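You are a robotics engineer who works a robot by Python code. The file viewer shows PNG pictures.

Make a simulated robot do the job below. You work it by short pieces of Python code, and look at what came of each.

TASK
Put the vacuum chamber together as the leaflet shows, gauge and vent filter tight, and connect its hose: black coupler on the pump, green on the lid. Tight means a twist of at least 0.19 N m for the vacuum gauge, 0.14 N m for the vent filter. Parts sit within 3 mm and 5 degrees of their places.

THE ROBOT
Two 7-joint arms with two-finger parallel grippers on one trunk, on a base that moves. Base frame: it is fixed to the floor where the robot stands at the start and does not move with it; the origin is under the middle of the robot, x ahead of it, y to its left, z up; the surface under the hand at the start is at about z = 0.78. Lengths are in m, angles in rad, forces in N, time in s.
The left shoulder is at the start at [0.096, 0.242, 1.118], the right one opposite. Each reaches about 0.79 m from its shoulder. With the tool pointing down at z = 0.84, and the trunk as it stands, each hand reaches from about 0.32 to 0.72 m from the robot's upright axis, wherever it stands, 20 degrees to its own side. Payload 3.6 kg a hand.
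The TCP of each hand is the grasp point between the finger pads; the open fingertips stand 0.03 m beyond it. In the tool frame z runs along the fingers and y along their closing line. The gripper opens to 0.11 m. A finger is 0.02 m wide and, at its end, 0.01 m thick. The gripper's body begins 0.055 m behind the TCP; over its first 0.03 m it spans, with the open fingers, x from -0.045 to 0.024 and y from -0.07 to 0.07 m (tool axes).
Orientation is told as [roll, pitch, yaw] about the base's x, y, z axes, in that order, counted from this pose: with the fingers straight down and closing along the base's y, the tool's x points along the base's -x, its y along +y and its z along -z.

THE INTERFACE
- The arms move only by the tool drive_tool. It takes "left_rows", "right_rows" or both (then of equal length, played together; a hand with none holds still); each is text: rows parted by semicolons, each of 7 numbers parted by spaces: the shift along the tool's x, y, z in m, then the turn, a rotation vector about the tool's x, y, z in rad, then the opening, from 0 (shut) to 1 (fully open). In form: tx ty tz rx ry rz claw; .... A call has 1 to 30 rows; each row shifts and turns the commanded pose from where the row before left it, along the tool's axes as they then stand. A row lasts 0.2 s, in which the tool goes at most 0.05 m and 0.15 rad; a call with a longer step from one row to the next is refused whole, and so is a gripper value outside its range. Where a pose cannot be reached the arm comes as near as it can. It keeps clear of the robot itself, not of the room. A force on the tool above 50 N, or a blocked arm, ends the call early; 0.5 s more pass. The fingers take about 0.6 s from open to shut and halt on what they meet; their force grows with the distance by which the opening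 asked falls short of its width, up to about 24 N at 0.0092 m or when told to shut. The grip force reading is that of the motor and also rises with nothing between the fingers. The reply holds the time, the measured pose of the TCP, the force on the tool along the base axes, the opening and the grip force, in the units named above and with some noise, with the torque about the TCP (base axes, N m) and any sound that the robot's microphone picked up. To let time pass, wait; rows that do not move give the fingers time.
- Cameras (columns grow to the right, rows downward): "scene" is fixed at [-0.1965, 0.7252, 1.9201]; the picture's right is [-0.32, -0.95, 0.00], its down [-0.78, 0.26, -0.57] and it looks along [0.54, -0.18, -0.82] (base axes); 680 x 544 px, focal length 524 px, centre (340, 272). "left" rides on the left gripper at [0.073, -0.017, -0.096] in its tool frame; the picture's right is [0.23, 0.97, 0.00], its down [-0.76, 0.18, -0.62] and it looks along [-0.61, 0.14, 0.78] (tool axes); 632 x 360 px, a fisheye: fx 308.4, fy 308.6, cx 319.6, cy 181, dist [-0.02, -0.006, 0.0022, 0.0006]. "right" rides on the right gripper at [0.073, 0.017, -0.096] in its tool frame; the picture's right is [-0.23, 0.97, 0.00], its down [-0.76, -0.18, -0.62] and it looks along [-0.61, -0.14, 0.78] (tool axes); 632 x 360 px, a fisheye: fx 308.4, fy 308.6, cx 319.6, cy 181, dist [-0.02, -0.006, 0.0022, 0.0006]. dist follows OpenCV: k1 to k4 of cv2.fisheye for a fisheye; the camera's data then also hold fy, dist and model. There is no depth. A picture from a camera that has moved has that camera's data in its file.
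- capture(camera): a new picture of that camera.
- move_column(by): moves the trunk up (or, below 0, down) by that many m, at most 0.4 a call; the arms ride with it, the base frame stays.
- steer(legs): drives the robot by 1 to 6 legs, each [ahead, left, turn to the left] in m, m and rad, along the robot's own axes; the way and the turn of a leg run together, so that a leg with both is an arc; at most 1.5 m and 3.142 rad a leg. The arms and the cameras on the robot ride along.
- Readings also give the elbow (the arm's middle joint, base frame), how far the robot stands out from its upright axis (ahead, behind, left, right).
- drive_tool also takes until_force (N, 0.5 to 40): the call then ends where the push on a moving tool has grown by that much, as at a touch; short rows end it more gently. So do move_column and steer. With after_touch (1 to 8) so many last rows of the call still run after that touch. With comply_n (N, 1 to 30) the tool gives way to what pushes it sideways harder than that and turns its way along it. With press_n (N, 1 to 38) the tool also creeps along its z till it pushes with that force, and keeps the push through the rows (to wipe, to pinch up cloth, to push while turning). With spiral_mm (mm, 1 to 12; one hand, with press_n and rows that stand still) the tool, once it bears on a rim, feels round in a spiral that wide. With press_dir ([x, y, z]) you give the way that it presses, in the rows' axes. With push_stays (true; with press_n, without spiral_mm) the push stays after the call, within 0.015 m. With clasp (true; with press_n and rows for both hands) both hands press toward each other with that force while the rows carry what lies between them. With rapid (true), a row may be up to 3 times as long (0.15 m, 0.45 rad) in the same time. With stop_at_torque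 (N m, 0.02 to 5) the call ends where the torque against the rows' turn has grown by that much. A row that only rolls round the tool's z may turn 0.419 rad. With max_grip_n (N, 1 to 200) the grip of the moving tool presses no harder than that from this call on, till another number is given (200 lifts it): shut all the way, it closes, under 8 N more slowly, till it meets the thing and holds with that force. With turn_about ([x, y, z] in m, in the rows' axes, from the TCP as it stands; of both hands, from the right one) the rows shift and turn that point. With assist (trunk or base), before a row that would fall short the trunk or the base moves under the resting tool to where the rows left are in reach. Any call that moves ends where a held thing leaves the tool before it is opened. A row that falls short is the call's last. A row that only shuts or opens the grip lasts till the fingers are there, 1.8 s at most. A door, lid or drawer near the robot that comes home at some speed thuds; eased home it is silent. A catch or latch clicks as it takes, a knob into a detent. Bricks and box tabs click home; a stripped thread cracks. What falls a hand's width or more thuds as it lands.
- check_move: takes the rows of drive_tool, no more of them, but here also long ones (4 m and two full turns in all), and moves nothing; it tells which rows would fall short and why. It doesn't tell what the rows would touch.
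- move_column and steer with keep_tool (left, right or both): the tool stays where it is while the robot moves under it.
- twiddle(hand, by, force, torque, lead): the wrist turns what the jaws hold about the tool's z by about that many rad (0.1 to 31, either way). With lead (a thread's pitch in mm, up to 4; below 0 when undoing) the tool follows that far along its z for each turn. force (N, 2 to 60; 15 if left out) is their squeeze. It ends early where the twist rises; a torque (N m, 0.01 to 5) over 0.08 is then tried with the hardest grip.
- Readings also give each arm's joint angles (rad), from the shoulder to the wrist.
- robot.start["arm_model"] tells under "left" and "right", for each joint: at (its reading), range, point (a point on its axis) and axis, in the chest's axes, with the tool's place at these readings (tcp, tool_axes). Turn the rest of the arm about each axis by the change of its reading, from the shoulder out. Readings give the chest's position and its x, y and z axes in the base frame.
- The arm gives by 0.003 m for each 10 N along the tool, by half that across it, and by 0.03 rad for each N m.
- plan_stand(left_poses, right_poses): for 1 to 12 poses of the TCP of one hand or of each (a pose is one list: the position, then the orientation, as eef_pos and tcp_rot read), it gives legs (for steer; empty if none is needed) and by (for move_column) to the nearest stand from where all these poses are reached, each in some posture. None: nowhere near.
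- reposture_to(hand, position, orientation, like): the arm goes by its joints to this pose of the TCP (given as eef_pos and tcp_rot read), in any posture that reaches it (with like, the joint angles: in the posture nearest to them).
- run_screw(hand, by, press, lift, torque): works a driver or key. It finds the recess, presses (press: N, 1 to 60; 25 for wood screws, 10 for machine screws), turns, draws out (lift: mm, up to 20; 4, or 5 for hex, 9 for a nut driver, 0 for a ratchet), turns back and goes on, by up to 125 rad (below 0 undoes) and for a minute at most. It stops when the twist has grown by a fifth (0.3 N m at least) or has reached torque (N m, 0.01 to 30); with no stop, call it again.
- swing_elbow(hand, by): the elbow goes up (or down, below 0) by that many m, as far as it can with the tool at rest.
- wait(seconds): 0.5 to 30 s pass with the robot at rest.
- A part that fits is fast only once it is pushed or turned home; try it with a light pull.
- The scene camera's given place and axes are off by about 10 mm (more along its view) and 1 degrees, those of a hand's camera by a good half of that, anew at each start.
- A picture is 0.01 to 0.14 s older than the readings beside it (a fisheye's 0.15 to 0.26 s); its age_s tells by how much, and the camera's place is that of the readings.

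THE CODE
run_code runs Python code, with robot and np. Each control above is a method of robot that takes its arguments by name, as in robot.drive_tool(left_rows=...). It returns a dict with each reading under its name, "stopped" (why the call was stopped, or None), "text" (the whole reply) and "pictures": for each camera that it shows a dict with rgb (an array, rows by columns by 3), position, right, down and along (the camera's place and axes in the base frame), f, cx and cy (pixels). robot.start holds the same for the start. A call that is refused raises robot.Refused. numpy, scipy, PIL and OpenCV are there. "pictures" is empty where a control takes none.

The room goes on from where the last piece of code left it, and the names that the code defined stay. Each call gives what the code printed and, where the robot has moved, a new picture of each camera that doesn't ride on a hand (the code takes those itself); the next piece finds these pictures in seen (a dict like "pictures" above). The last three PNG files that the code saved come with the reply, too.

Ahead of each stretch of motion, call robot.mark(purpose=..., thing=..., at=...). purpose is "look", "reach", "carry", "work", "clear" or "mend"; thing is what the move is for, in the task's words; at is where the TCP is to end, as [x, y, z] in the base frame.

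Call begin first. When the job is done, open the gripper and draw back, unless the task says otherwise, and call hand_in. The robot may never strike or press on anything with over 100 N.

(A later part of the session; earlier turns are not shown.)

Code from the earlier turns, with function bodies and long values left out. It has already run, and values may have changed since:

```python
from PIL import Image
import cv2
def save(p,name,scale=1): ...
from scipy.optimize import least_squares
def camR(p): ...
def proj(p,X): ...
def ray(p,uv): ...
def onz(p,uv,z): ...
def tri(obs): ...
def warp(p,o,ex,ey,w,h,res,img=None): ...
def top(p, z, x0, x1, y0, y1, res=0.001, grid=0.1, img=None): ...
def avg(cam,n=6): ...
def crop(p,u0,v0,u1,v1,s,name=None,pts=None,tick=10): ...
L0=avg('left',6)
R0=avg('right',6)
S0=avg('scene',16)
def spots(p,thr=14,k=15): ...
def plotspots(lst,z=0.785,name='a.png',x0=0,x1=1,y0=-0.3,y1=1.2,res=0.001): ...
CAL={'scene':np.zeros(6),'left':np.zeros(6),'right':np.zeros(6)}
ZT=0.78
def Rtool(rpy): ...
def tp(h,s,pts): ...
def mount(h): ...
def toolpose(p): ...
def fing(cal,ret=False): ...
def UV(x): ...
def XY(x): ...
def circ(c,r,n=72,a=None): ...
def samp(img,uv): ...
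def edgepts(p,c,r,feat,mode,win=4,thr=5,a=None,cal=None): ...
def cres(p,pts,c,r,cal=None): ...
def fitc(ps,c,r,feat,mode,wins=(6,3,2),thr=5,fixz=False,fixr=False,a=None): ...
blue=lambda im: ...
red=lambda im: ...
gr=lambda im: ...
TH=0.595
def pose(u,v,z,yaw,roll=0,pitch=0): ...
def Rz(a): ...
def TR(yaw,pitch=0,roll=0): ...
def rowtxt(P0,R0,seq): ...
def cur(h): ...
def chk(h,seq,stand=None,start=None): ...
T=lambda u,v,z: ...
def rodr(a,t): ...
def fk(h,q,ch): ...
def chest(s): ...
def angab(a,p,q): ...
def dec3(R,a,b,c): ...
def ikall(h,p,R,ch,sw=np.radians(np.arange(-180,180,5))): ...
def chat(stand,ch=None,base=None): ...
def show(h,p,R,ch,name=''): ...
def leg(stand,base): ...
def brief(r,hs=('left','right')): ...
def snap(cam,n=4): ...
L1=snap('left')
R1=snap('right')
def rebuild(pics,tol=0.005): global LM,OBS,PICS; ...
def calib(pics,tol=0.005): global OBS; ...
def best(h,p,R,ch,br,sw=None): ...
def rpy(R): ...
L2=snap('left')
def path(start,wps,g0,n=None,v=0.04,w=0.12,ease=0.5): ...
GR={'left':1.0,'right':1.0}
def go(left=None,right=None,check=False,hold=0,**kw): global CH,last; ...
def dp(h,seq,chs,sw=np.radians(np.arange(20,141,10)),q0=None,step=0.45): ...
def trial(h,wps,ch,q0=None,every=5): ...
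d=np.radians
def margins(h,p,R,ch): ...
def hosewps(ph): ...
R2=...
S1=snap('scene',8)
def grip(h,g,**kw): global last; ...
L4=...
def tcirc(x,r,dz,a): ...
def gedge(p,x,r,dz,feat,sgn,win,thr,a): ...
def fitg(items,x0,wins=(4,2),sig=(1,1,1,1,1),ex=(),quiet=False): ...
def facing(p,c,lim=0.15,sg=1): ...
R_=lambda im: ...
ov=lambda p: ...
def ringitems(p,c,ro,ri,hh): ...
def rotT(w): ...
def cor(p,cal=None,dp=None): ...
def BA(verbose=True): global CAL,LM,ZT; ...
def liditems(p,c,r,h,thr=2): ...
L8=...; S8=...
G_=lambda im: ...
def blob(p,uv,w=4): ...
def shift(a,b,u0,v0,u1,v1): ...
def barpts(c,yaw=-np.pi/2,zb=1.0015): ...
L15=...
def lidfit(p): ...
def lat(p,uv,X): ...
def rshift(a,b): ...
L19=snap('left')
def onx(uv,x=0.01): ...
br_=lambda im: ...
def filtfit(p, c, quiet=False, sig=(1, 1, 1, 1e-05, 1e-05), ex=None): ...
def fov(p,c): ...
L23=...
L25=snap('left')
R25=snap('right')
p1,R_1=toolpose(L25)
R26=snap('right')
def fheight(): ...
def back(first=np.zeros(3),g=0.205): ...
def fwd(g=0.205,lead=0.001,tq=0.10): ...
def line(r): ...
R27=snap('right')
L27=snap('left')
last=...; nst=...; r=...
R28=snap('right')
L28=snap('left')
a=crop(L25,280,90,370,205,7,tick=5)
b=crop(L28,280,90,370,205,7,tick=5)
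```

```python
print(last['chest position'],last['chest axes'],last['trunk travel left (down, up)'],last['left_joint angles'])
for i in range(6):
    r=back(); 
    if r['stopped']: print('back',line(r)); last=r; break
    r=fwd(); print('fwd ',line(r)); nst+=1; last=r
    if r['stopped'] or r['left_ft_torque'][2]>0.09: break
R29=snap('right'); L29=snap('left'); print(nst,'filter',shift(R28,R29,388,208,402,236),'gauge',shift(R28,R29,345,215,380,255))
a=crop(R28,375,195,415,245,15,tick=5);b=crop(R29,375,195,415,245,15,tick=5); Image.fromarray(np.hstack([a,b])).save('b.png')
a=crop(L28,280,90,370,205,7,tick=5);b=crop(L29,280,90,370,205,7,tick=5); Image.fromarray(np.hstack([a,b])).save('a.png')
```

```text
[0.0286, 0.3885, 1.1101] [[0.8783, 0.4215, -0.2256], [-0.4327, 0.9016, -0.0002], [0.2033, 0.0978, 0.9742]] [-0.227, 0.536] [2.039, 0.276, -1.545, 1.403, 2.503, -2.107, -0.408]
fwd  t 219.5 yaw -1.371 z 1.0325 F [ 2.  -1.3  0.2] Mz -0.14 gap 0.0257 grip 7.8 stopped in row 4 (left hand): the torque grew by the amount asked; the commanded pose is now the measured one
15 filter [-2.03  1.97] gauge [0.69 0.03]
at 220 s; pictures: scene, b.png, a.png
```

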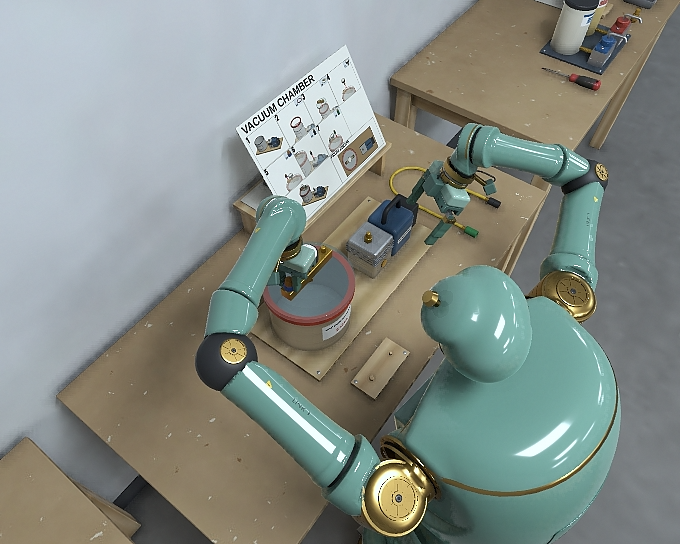

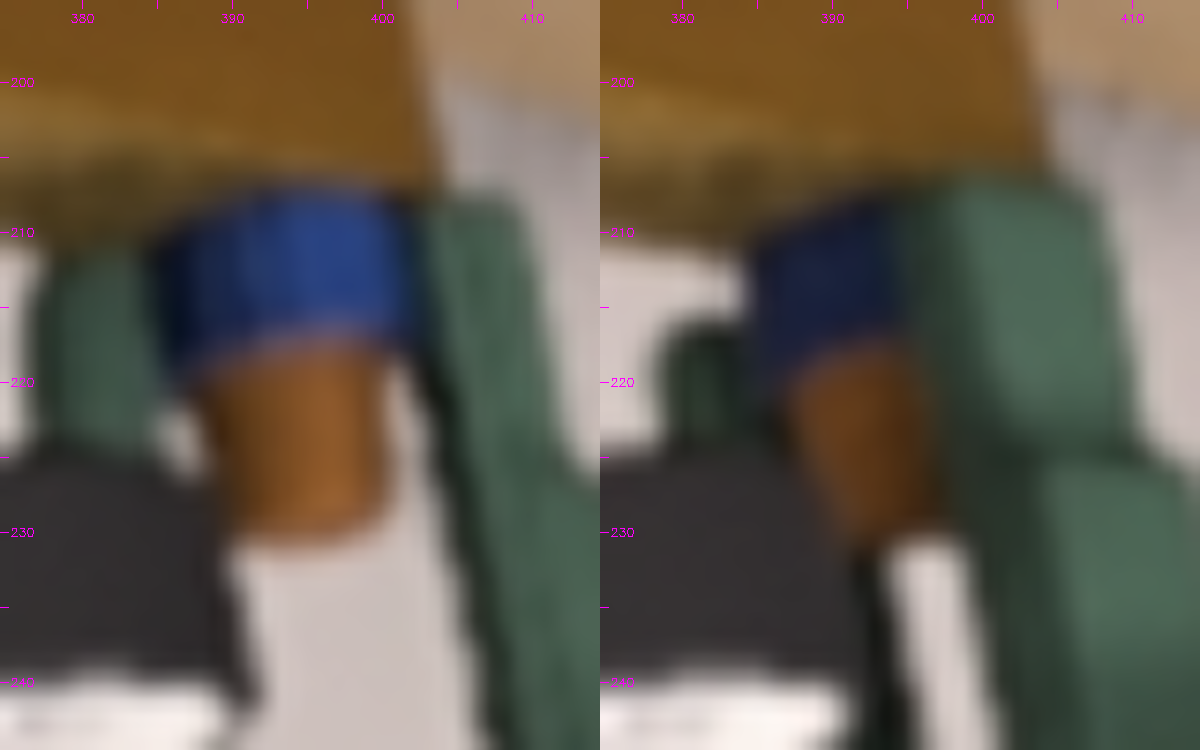

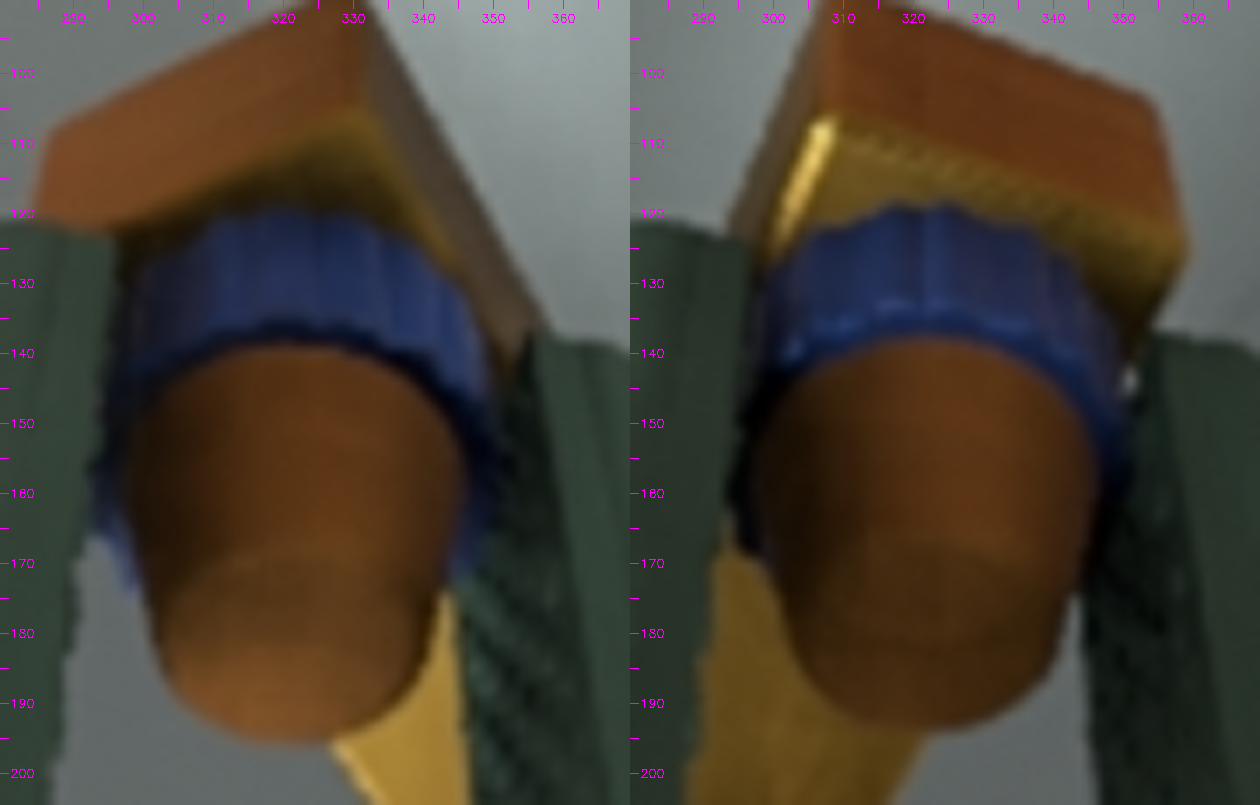

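```python
r=robot.drive_tool(left_rows='0 0 0 0 0 0.004 0; 0 0 0 0 0 0 0; 0 0 0 0 0 0 0'); GR['left']=0; print(line(r))
m0=r['left_ft_torque'][2]
r=robot.drive_tool(left_rows='; '.join(['0 0 0 0 0 0.02 0']*30),stop_at_torque=float(np.clip(0.20-m0,0.15,0.32))); print(line(r)); last=r
t=r['text']; print(t[t.find('chest axes'):])
```

```text
t 220.4 yaw -1.370 z 1.0325 F [3.2 0.1 0.2] Mz -0.04 gap 0.0253 grip 22.3 None
t 221.6 yaw -1.406 z 1.0325 F [-0.2 -2.3 -0.6] Mz -0.02 gap 0.0253 grip 23.0 stopped in row 3 (left hand): the torque grew by the amount asked; the commanded pose is now the measured one
chest axes: [[0.8777, 0.421, -0.229], [-0.4325, 0.9016, 0.0003], [0.2066, 0.0987, 0.9734]]
stopped in row 3 (left hand): the torque grew by the amount asked; the commanded pose is now the measured one
at 222 s; pictures: scene
```

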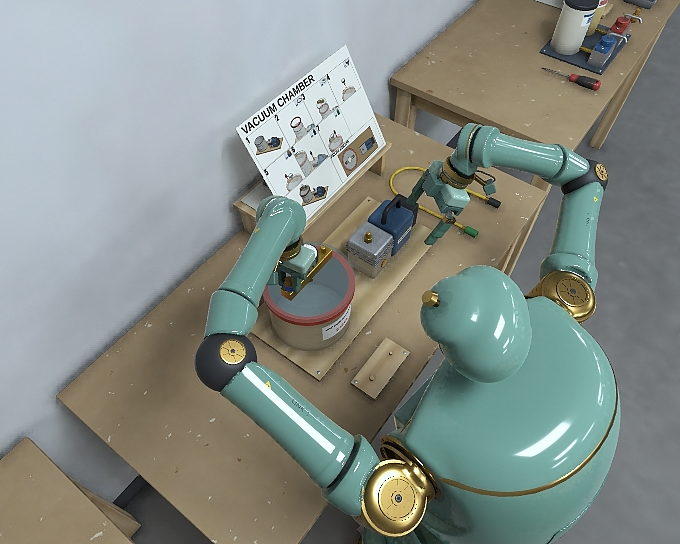

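```python
r=robot.drive_tool(left_rows='0 0 0 0 0 0.004 0; 0 0 0 0 0 0.004 0; 0 0 0 0 0 0 0'); print(line(r))
r=robot.wait(seconds=0.5); print(line(r)); last=r
```

```text
t 222.2 yaw -1.408 z 1.0325 F [-0.5 -2.2 -2.1] Mz 0.16 gap 0.0253 grip 23.3 None
t 222.7 yaw -1.409 z 1.0325 F [-0.2 -2.4 -3.5] Mz 0.14 gap 0.0253 grip 22.3 None
at 223 s; pictures: scene
```

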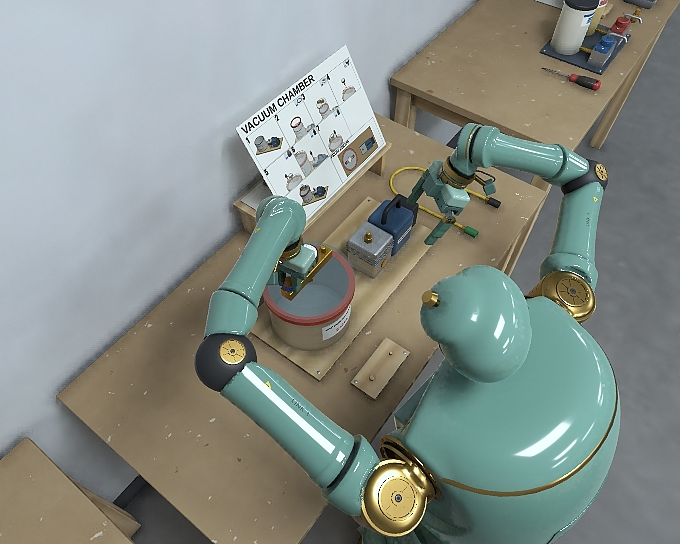

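```python
r=robot.drive_tool(left_rows='0 0 0.0005 0 0 0.004 0; 0 0 0 0 0 0 0; 0 0 0 0 0 0 0'); print(line(r))
r=robot.wait(seconds=0.5); print(line(r)); last=r
```

```text
t 223.5 yaw -1.409 z 1.0325 F [0.8 2.  0.8] Mz 0.03 gap 0.0253 grip 22.6 None
t 224.0 yaw -1.409 z 1.0325 F [0.7 2.7 1.5] Mz 0.00 gap 0.0253 grip 22.8 None
at 224 s; pictures: scene
```

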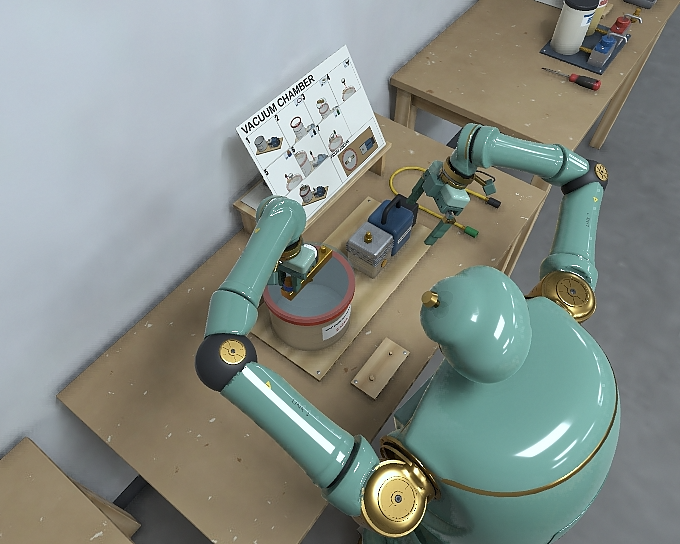

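```python
print([k for k in last.keys() if not k.startswith(('left','right'))])
r=robot.drive_tool(left_rows='; '.join(['0 0 0 0 0 0.006 0']*30),stop_at_torque=0.20); print(line(r)); last=r
t=r['text']; print(t[t.find('chest axes'):])
```

```text
['stopped', 'text', 't', 'trunk travel left (down, up)', 'robot x, y, heading', 'stands out', 'chest position', 'chest axes', 'pictures']
t 225.0 yaw -1.415 z 1.0325 F [-1.8  1.7 -0.2] Mz -0.13 gap 0.0253 grip 23.2 stopped in row 3 (left hand): the torque grew by the amount asked; the commanded pose is now the measured one
chest axes: [[0.8777, 0.421, -0.2288], [-0.4325, 0.9016, 0.0], [0.2063, 0.0989, 0.9735]]
stopped in row 3 (left hand): the torque grew by the amount asked; the commanded pose is now the measured one
at 225 s; pictures: scene
```

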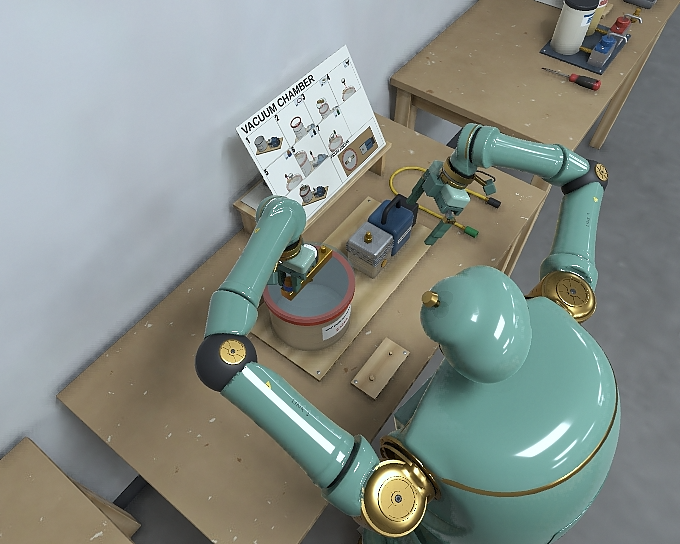

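```python
p0,R_0=cur('left')
robot.mark(purpose='clear',thing='vent filter',at=[float(x) for x in p0+[0,0,0.07]])
r=grip('left',0.34)
a=crop(R2,200,62,240,108,14,tick=5);b=crop(L15,248,208,288,246,14,tick=5);c=crop(S1,350,222,386,252,14,tick=5);e=crop(L19,520,0,562,26,14,tick=5)
def pad(x,h=650,w=600): return np.pad(x,((0,h-x.shape[0]),(0,w-x.shape[1]),(0,0)))
Image.fromarray(np.vstack([np.hstack([pad(a),pad(b)]),np.hstack([pad(c,430),pad(e,430)])])).save('a.png')
S30=snap('scene',8)
crop(S30,380,155,520,250,9,'b.png')
```

```text
t 225.7 stopped None {}
  left [0.7066 0.2901 1.0316] rot [ 0.002  0.004 -1.415] F [-0.7 -0.3  0.2] M [ 0.02 -0.03  0.01] gap 0.037 grip 0.0 q [2.208, 0.264, -1.78, 1.405, 2.569, -1.878, 0.424]
at 226 s; pictures: scene, a.png, b.png
```

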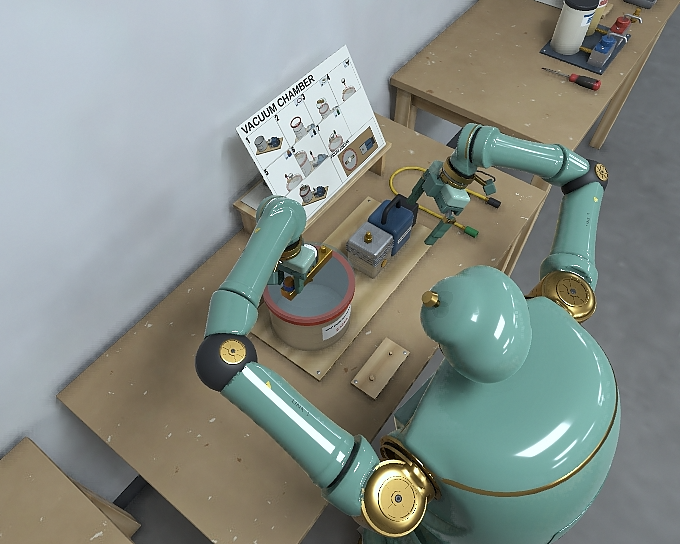

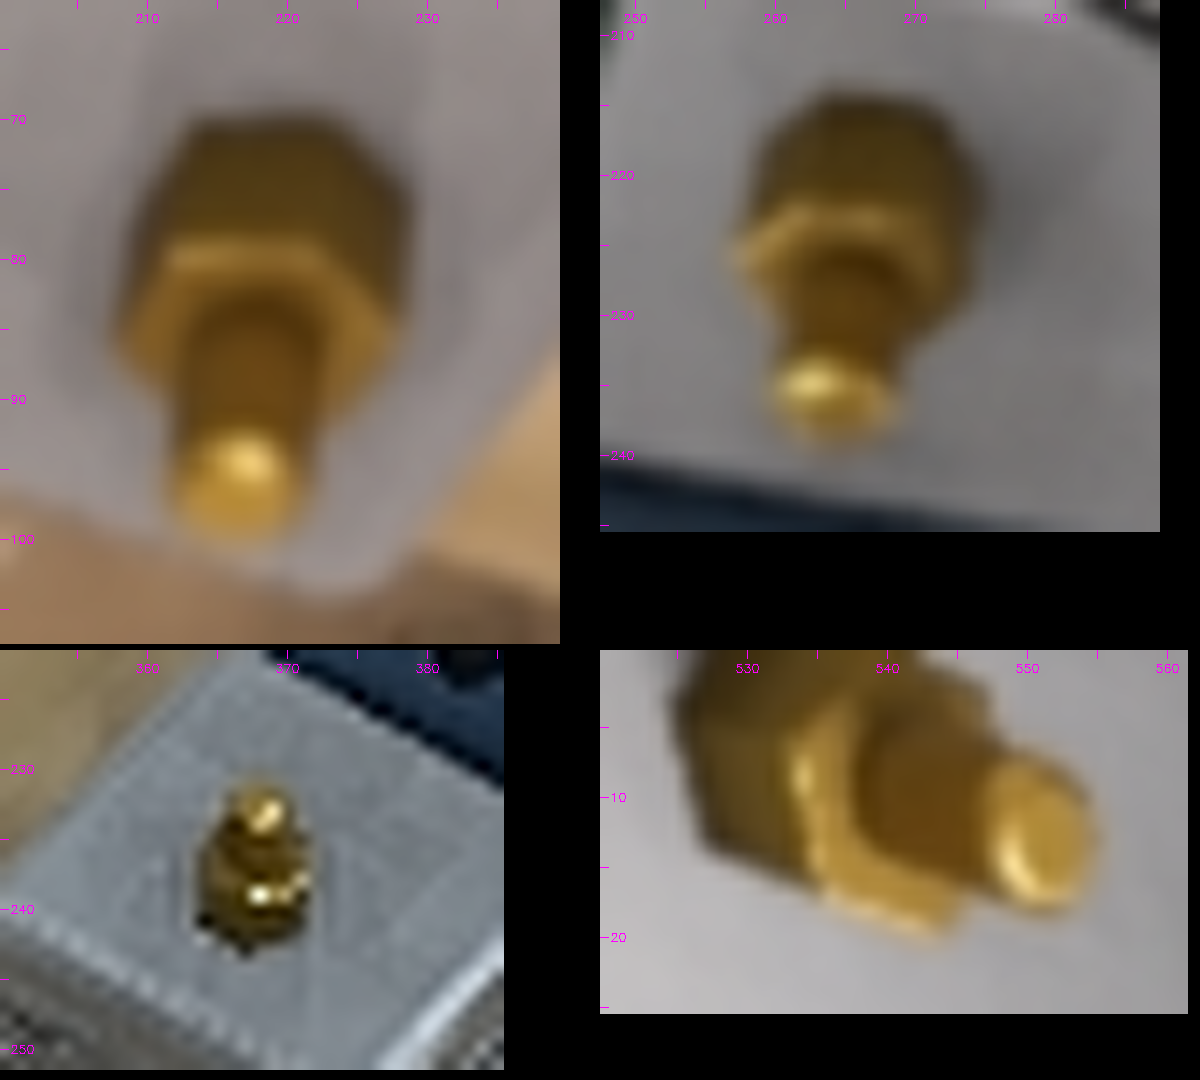

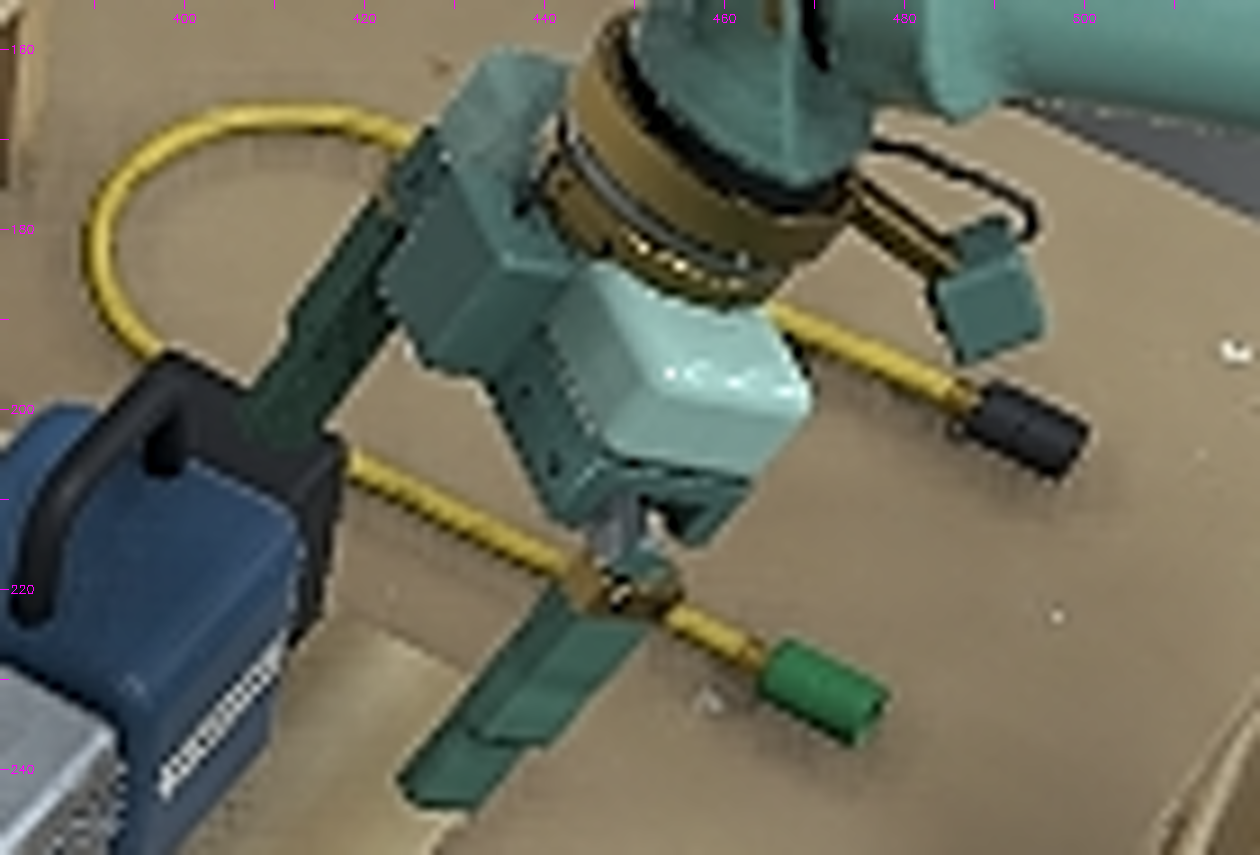

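```python
pb,e=tri([(cor(R2),(216.3,97.3)),(cor(L15),(264.3,236.7)),(cor(S1),(368,232.8)),(cor(L19),(551.3,12.5))]); print('pump plug top',UV(pb),e)
X,e=tri([(cor(R2),(217.7,85.7)),(cor(L15),(265.2,227.5)),(cor(L19),(541.5,9.5))]); print('hex top',UV(X),e)
zc=ZT+0.011
for n,uv in [('black back',(488.3,199.5)),('black mouth',(498.8,205)),('green back',(465.5,228)),('green mouth',(476.3,234.7))]: print(n,UV(onz(cor(S30),uv,zc)[0]))
for n,uv in [('green back',(274.3,160.3)),('green mouth',(261.3,146.5)),('black back',(227,192))]: print(n,'R0',UV(onz(cor(R0),uv,zc)[0]))
X,e=tri([(cor(R2),(135,85)),(cor(S1),(383,212))]); print('handle',UV(X),e)
print([np.round(UV(x),3) for x in onz(cor(S30),[(412,167.5),(390,182),(398,196),(425,170)],ZT+0.005)])
BASE=np.array(last['robot x, y, heading']); CH=chest(last)
def hosewps(ph,yp=0.5): return [(T(0.535,-0.40,0.88),TR(0,d(ph))),(T(0.535,-0.40,0.812),TR(0,d(ph))),(T(0.55,-0.38,0.90),TR(0,d(ph-15))),(T(0.68,-0.01,0.97),TR(yp,-d(90-ph))),(T(0.68,-0.01,0.92),TR(yp,-d(90-ph))),(T(0.55,-0.26,0.90),TR(0,d(ph-15))),(T(0.535,-0.26,0.812),TR(0,d(ph))),(T(0.55,-0.2,0.90),TR(0,d(ph-15))),(T(0.70,0.155,1.07),TR(1.0,-d(90-ph))),(T(0.70,0.155,1.03),TR(1.0,-d(90-ph)))]
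def trial2(h,wps,ch):
    seq=[wps[0]]
    for a,b in zip(wps[:-1],wps[1:]): seq+=path(a[:2],[(b[0],b[1],1)],1,ease=0)
    import io,contextlib
    with contextlib.redirect_stdout(io.StringIO()): o=dp(h,seq,ch,sw=np.radians(np.arange(50,121,10)))
    if isinstance(o,str) or 0 not in o: return 'fail'
    hist=o[0][1]; k=np.argmin([s[3] for s in hist]); return 'margin %.2f j%d at %d/%d q6 max %.2f'%(hist[k][3],hist[k][5],k,len(hist),max(s[2][5] for s in hist))
for sb in [(0.16,0,0,0),(0.12,0,0,0),(0.12,-0.05,0,0),(0.14,0,0,0.1),(0.12,-0.05,0.1,0.1),(0.14,0.05,-0.15,0)]:
    print(sb,trial2('right',hosewps(30),chat(sb,CH)))
```

```text
pump plug top [0.69048268 0.01588261 0.93184599] [array([-0.1, -0.5]), array([-0.2,  0.4]), array([-0.3, -0.2]), array([-0.6,  0.3])]
hex top [0.69017709 0.0157469  0.91633246] [array([-0. , -0.2]), array([0.2, 0.5]), array([-0.5,  0.2])]
black back [ 0.53714443 -0.40293899  0.79364265]
black mouth [ 0.50182664 -0.40166137  0.79364265]
green back [ 0.53734523 -0.26377972  0.79364265]
green mouth [ 0.50067172 -0.26023333  0.79364265]
green back R0 [ 0.54038027 -0.26211673  0.79364265]
green mouth R0 [ 0.50082623 -0.26072701  0.79364265]
black back R0 [ 0.53885139 -0.40153146  0.79364265]
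handle [ 0.70009877 -0.06494831  0.935895  ] [array([ 3. , -2.8]), array([-0.2, -1.5])]
[array([ 0.796, -0.388,  0.788]), array([ 0.816, -0.293,  0.788]), array([ 0.764, -0.258,  0.788]), array([ 0.757, -0.403,  0.788])]
(0.16, 0, 0, 0) margin 0.16 j4 at 13/54 q6 max -0.79
(0.12, 0, 0, 0) margin 0.21 j5 at 0/54 q6 max -0.70
(0.12, -0.05, 0, 0) margin 0.21 j5 at 0/54 q6 max -0.71
(0.14, 0, 0, 0.1) margin 0.30 j4 at 12/54 q6 max -0.72
(0.12, -0.05, 0.1, 0.1) margin 0.31 j4 at 11/54 q6 max -0.73
(0.14, 0.05, -0.15, 0) margin 0.21 j5 at 0/54 q6 max -0.65
at 226 s; pictures: none, as the robot has not moved
```

```python
standB=(0.12,-0.03,0.0)
def toA(p,R,stand):
    b=XY([stand[0],stand[1],0]); A=Rz(BASE[2]-(TH+stand[2])); return A@(np.array(p)-b)+[BASE[0],BASE[1],0],A@R
lpk=(T(0.525,0.255,1.07),TR(-0.75,-0.5)); show('left',*lpk,chat(standB,CH),'lpark')
pa,Ra=toA(*lpk,standB); print(UV(pa))
p0,R_0=cur('left'); u0=UV(p0)
wp=[(T(u0[0],u0[1]+0.002,1.07),R_0,0.4),(T(0.69,0.36,1.10),TR(-1.3,-0.1),0.7),(pa,Ra,1.0)]
r=go(left=wp,v=0.035,ease=0.7)
if r:
    robot.mark(purpose='reach',thing='black coupler of the hose',at=[float(x) for x in T(0.53,-0.402,0.813)])
    r=robot.steer(legs=[leg(standB,BASE)]); last=r; brief(r); BASE=np.array(r['robot x, y, heading']); CH=chest(r); print(UV([BASE[0],BASE[1],0]),BASE[2]-TH)
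    L31=snap('left'); R31=snap('right'); S31=snap('scene',8); save(L31,'a.png',2); save(R31,'b.png',2)
```

```text
lpark (0, 0) [(80, 135)] best 80 0.2 [-0.64  1.69  1.37  2.31  2.39 -1.65  0.66] el [0.27 0.52 1.14]
  lpark (0, 1) [(80, 140)] best 105 0.2 [ 0.37  2.01  0.17  2.31 -1.35  1.18  2.79] el [0.23 0.49 1.24]
  lpark (1, 0) [(45, 80)] best 50 0.2 [ 1.1   1.1  -0.15  2.31  2.61 -2.36  1.16] el [0.35 0.49 1.03]
  lpark (1, 1) [(40, 80)] best 45 0.2 [ 1.08  1.03 -0.09  2.31 -2.44  2.52  2.43] el [0.36 0.48 1.02]
[0.60725332 0.54102777 1.07      ]
t 228.6 stopped None {}
  left [0.604  0.5416 1.0693] rot [-0.005 -0.501 -0.895] F [-0.2  1.2 -0.2] M [-0.01  0.01 -0.02] gap 0.1083 grip 0.1 q [2.384, 1.461, -1.674, 2.327, 2.372, -1.646, 0.663]
   at [0.606  0.5424 1.0695] err mm [-1.3  1.4 -0.5] rot err [-0.003 -0.001  0.   ]
t 231.2 stopped None {}
  left [0.5225 0.25   1.0694] rot [-0.004 -0.5   -0.75 ] F [-0.   0.9  0.2] M [ 0.04 -0.01  0.  ] gap 0.1083 grip 0.1 q [2.384, 1.457, -1.674, 2.323, 2.375, -1.649, 0.665]
  right [ 0.5444 -0.2847  1.0909] rot [-0.002 -0.451  1.044] F [0.6 0.3 0.6] M [0.02 0.02 0.05] gap 0.1101 grip 0.0 q [1.963, 1.23, -1.204, 2.157, 2.522, -1.834, 0.543]
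[ 0.11721308 -0.03537887  0.        ] 0.0
at 231 s; pictures: scene, a.png, b.png
```

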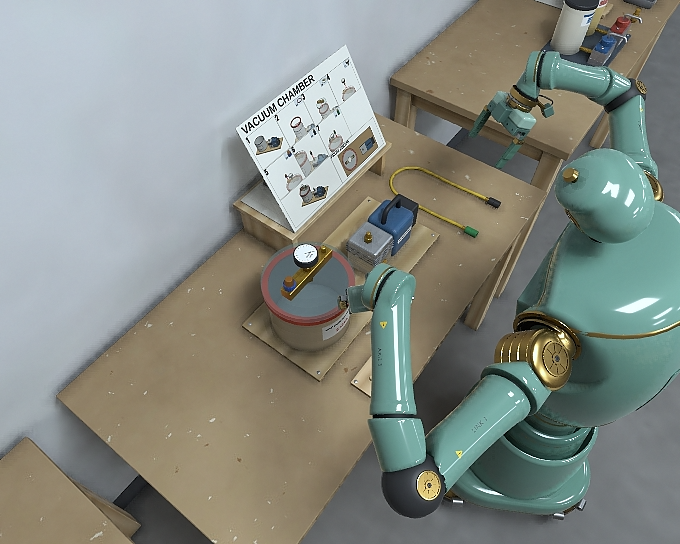

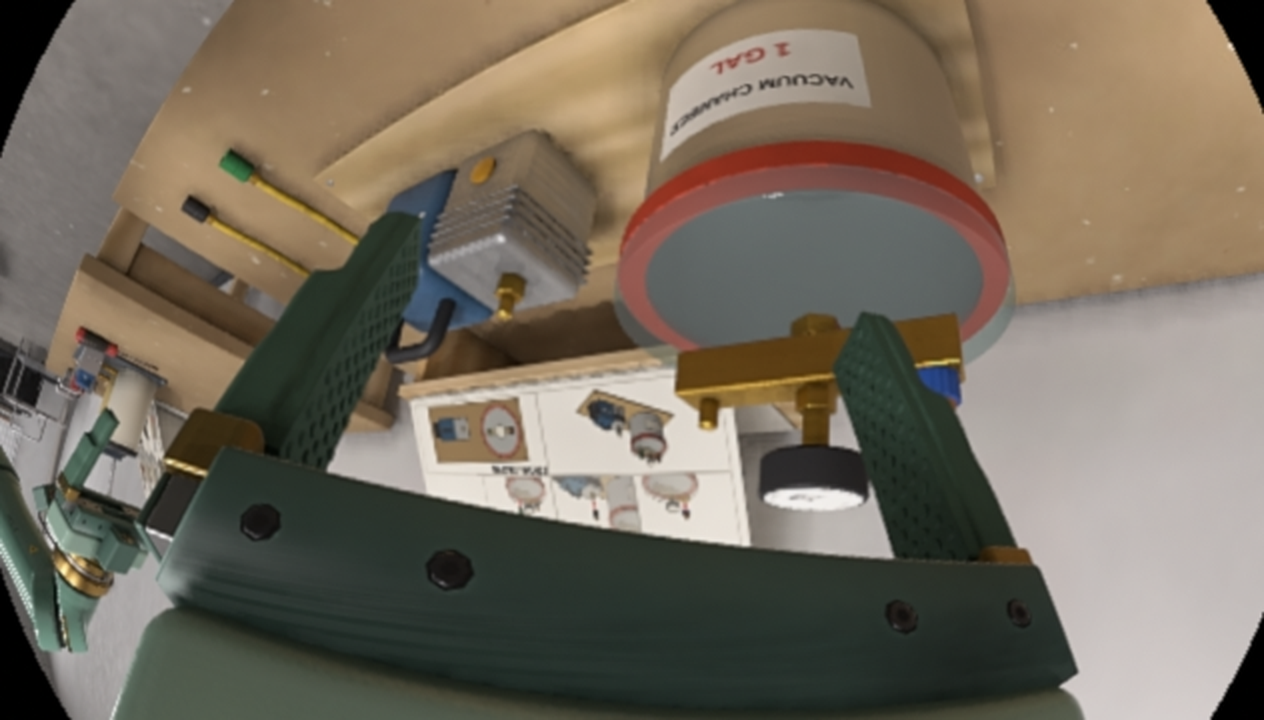

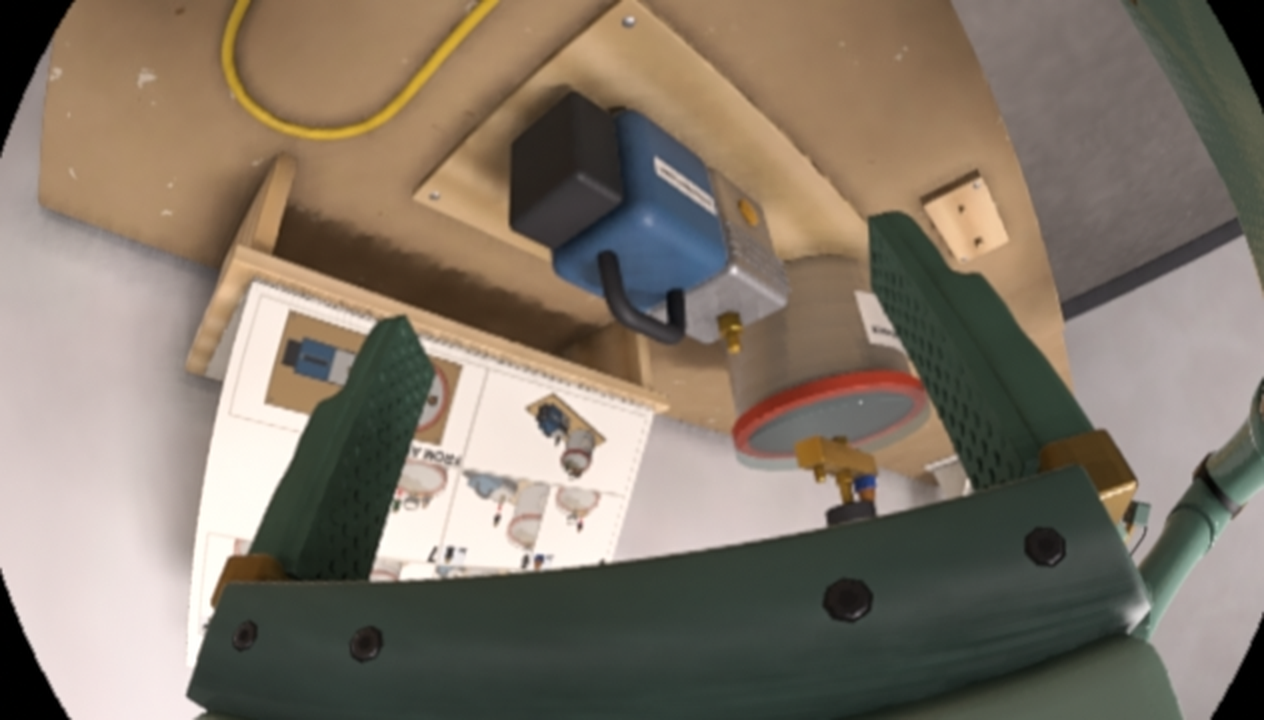

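```python
PH=d(30); Rb=TR(0,PH); gb=T(0.531,-0.4020,0.8120); pre=gb-0.055*Rb[:,2]
go(right=[(T(0.555,-0.36,0.98),TR(0.4,0.1),0.6),(pre,Rb,0.45),(gb,Rb,0.4)],check=True)
r=go(right=[(T(0.555,-0.36,0.98),TR(0.4,0.1),0.6),(pre,Rb,0.45)],v=0.035,ease=0.7,hold=1)
if r:
    R32=snap('right'); save(R32,'a.png',2); print(UV(r['right_elbow']))
```

```text
16 rows: every row is in reach
t 235.7 stopped None {}
  right [ 0.5592 -0.4043  0.8576] rot [0.004 0.523 0.004] F [ 0.5 -0.3 -0.1] M [-0.01  0.01  0.01] gap 0.0496 grip 0.0 q [1.733, 1.0, -1.798, 1.545, 2.583, -2.178, 1.299]
   at [ 0.5597 -0.4035  0.8572] err mm [ 1.2 -1.5 -2.4] rot err [ 0.004 -0.002  0.001]
[ 0.40113675 -0.51988341  1.1018    ]
at 236 s; pictures: scene, a.png
```

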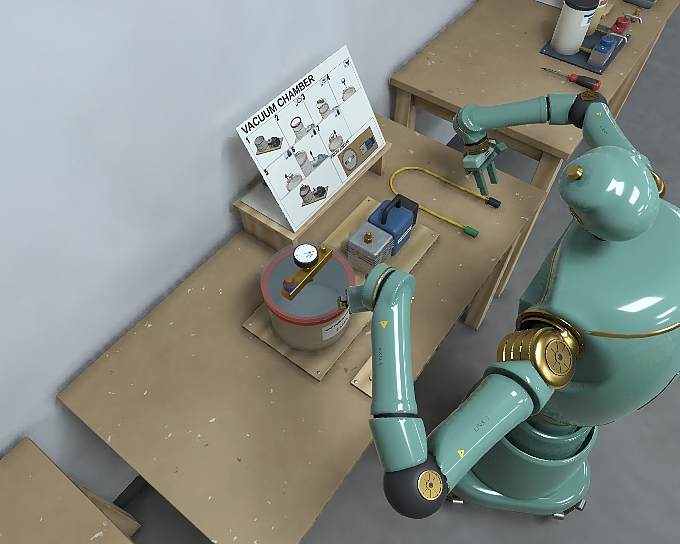

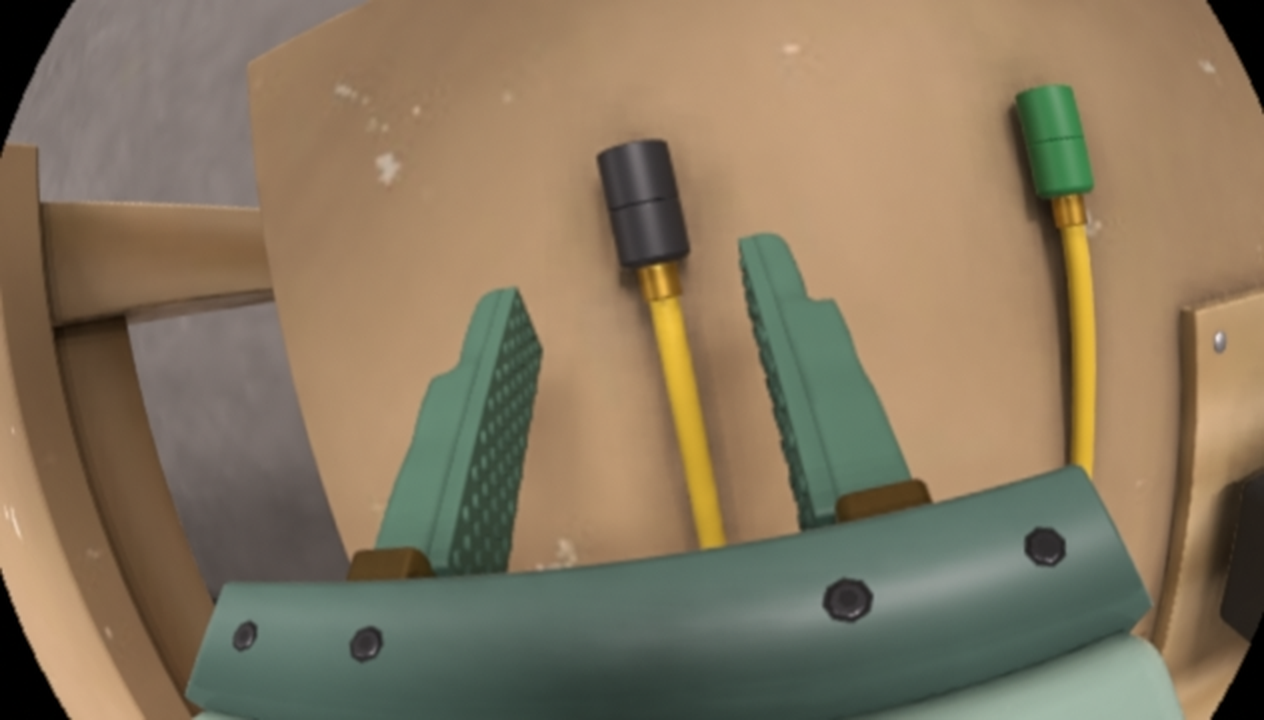

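```python
R32['k']=31; R31['k']=21; L31['k']=21; S31['k']=15
ALL=[S0,L0,R0,L1,R1,L2,S1,R2,L4,S8,L8,L15,L19,L23,L31,R31,R32,S31]
for p in (L15,L19,L23): p['k']=21
r=calib(ALL,0.005); print(fing(CAL,True)[0])
def frame(a):
    a=np.array(a,float); a/=np.linalg.norm(a); e=np.cross(a,[0.3,0.5,0.81]); e/=np.linalg.norm(e); return a,e,np.cross(a,e)
def cylpts(m,a,r=0.0107,L=0.036,n=36):
    a,e,f=frame(a); t=np.linspace(0,2*np.pi,n,endpoint=False); c=r*(np.outer(np.cos(t),e)+np.outer(np.sin(t),f))
    return np.vstack([m+c,m-a*L+c])
def hull(p,m,a,r,L):
    uv=proj(cor(p),cylpts(m,a,r,L,72)); return uv[cv2.convexHull(uv.astype(np.float32),returnPoints=False)[:,0]]
def sdist(H,pts):
    A=H;B=np.roll(H,-1,0);t=B-A;t/=np.linalg.norm(t,axis=1)[:,None]+1e-12;n=np.c_[t[:,1],-t[:,0]]; n*=np.sign(((A-H.mean(0))*n).sum(1))[:,None]
    return ((pts[:,None]-A[None])*n[None]).sum(2).max(1)
def maskedge(p,m,a,r,L,feat,sgn,win=4,thr=8,keep=None):
    H=hull(p,m,a,r,L); Hc=np.vstack([H,H[:1]]); s=np.r_[0,np.cumsum(np.linalg.norm(np.diff(Hc,axis=0),axis=1))]; tt=np.linspace(0,s[-1],140,endpoint=False)
    I=lambda t: np.c_[np.interp(t%s[-1],s,Hc[:,0]),np.interp(t%s[-1],s,Hc[:,1])]
    uv=I(tt); t=I(tt+0.7)-I(tt-0.7); t/=np.linalg.norm(t,axis=1)[:,None]; n=np.c_[t[:,1],-t[:,0]]; n*=np.sign(((uv-H.mean(0))*n).sum(1))[:,None]
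    ss=np.arange(-win,win+0.01,0.1); F=cv2.GaussianBlur(feat(p['rgb'].astype(float)),(0,0),0.6); G=lambda off: samp(F,uv[:,None]+n[:,None]*(ss+off)[None,:,None])
    v=(G(0.7)-G(-0.7))*sgn; k=v.argmax(1); ok=(v.max(1)>thr)&(k>0)&(k<len(ss)-1); out=uv+n*ss[k][:,None]
    if keep is not None: ok&=keep(out)
    return out[ok]
def fitlying(ps,m,yaw,feat,sgn,r=0.0107,L=0.036,free=True,wins=(5,3,2),thr=5):
    x=np.r_[UV(m)[:2],yaw,r,L]; mk=lambda x:(T(x[0],x[1],ZT+x[3]),XY([-np.cos(x[2]),-np.sin(x[2]),0]),x[3],x[4])
    for w in wins:
        E=[maskedge(p,*mk(x),feat,sgn,w,thr) for p in ps]
        x=least_squares(lambda y:np.concatenate([sdist(hull(p,*mk(y)),e) for p,e in zip(ps,E)]+[(y[3:]-[r,L])/(0.01 if free else 1e-5)]),x,loss='cauchy',f_scale=0.5,x_scale=[1e-3,1e-3,1e-2,1e-3,1e-3]).x
    print('mouth u,v,yaw,r,L',np.round(x,4),[(len(e),round(float(np.median(abs(sdist(hull(p,*mk(x)),e)))),2)) for p,e in zip(ps,E)])
    return x,mk(x)
grn=lambda im: im[...,1]-im[...,0]
xb,mb=fitlying([R32],T(0.5015,-0.402,0),0,br_,1)
xg,mg=fitlying([R32],T(0.5005,-0.2605,0),0,grn,-1)
a=crop(R32,280,55,370,160,7,tick=5,pts=hull(R32,*mb)[::2]);b=crop(R32,485,25,575,130,7,tick=5,pts=hull(R32,*mg)[::2]); Image.fromarray(np.hstack([a,b])).save('a.png')
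```

```text
55 landmarks [39, 22, 13, 11, 21, 8, 28, 2, 6, 34, 10, 8, 10, 7, 12, 3, 5, 45]
scene [-10.7   1.1 -27.   13.3   3.6   4.8] sd [1.1 1.4 1.1 1.  0.8 0.6]
left [ -0.9  -3.1  -1.6   0.7   3.8 -10.1] sd [0.2 0.6 0.7 0.8 0.8 0.7]
right [ 0.4 -4.6  3.3 -3.8  4.2  8.5] sd [0.3 0.6 0.8 1.3 1.1 1. ]
ZT 0.78 0.0009 rms [0.04, 0.07, 0.08, 0.12, 0.09, 0.08, 0.05, 0.1, 0.05, 0.04, 0.08, 0.2, 0.11, 0.14, 0.16, 0.07, 0.03, 0.05] dp rms [0.6 0.4 0.5 1.  1.  1.2]
[0.00965056 0.05556483 0.02896525]
mouth u,v,yaw,r,L [ 0.5022 -0.4005  0.0023  0.0107  0.0354] [(136, 0.1)]
mouth u,v,yaw,r,L [ 0.5018 -0.2595 -0.0024  0.0107  0.0353] [(139, 0.11)]
at 236 s; pictures: a.png
```

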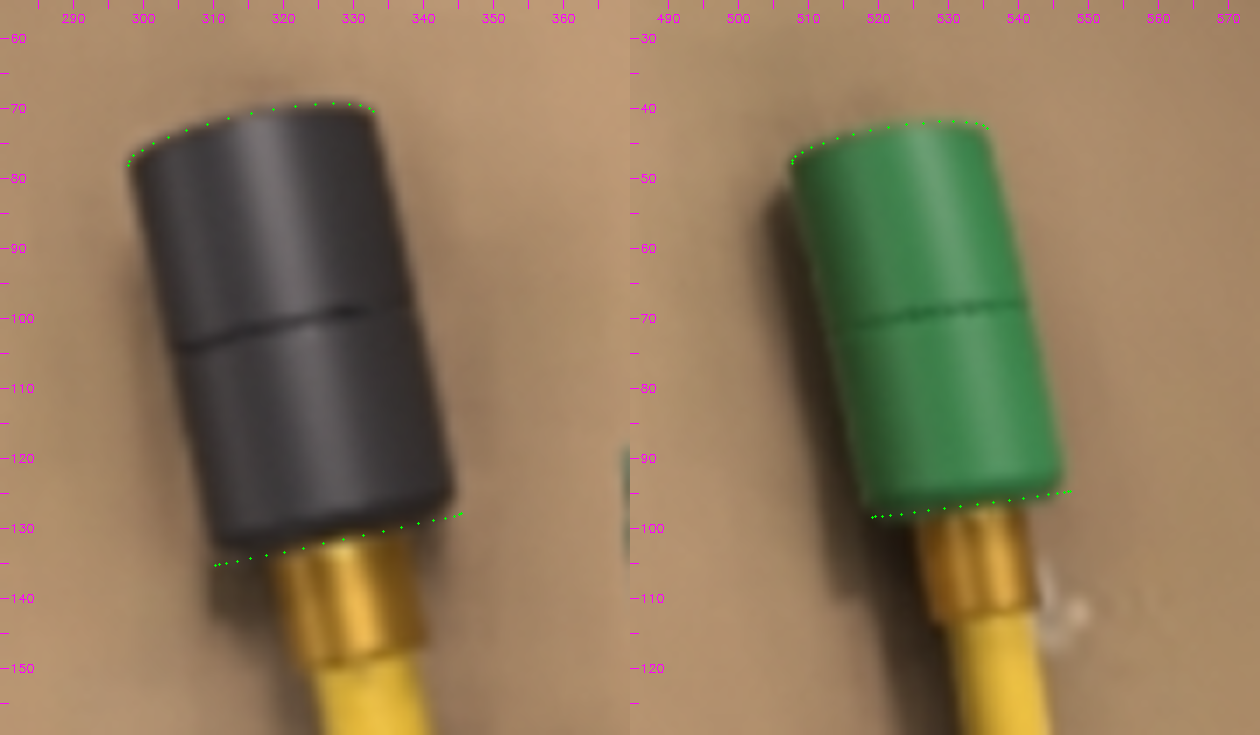

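```python
gb=T(0.533,-0.4005,0.8125)
r=go(right=[(gb-0.025*Rb[:,2],Rb,0.40),(gb,Rb,0.34)],v=0.016,ease=0.9,hold=1)
R33=snap('right',3); p0,R_0=toolpose(R33)
xb2,mb2=fitlying([R33],mb[0],0,br_,1,r=0.0107,L=0.0354,free=False,wins=(8,4,2))
o2=(mb2[0]-p0)@R_0; print('mouth in tool',o2)
if abs(o2[1])<0.003 and abs(xb2[0]-0.5022)<0.004 and abs(xb2[2])<0.1:
    r=robot.drive_tool(right_rows='0 0 0 0 0 0 0; 0 0 0 0 0 0 0'); GR['right']=0; last=r; brief(r,['right'])
R34=snap('right'); save(R34,'a.png',2)
pb,e=tri([(cor(R2),(216.3,97.3)),(cor(L15),(264.3,236.7)),(cor(S1),(368,232.8)),(cor(L19),(551.3,12.5))]); print('pump plug top',UV(pb),e)
X,e=tri([(cor(R31),(333,169)),(cor(R2),(135,88))]); print('handle',UV(X),e)
X,e=tri([(cor(R31),(309,153)),(cor(R2),(88,68))]); print('handle',UV(X),e)
```

```text
t 237.9 stopped None {}
  right [ 0.5316 -0.4013  0.8139] rot [-0.006  0.523 -0.002] F [-0.1 -0.1  0.1] M [-0.01 -0.01 -0.01] gap 0.0374 grip 0.0 q [1.62, 1.038, -1.784, 1.627, 2.435, -2.044, 1.262]
   at [ 0.5335 -0.4012  0.8144] err mm [ 0.5 -0.7  1.9] rot err [-0.005 -0.001  0.002]
mouth u,v,yaw,r,L [ 0.5024 -0.4014 -0.0062  0.0107  0.0354] [(133, 0.21)]
mouth in tool [1.51800368e-02 4.09544685e-05 3.60934553e-02]
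t 238.6 stopped None {}
  right [ 0.5319 -0.4014  0.8135] rot [-0.006  0.523 -0.002] F [ 0.4 -0.4 -0.7] M [ 0.02 -0.    0.02] gap 0.0212 grip 23.9 q [1.62, 1.037, -1.784, 1.625, 2.435, -2.044, 1.262]
pump plug top [0.690184   0.01664463 0.92986142] [array([ 0. , -0.4]), array([-0.2,  0.1]), array([-0.1, -0.3]), array([-0.6,  0.3])]
handle [ 0.69560928 -0.06497841  0.94462532] [array([-0.2,  0.4]), array([ 0.2, -0.6])]
handle [ 0.691214   -0.11666209  0.94085517] [array([-0.2,  0.6]), array([ 0.3, -0.8])]
at 239 s; pictures: scene, a.png
```

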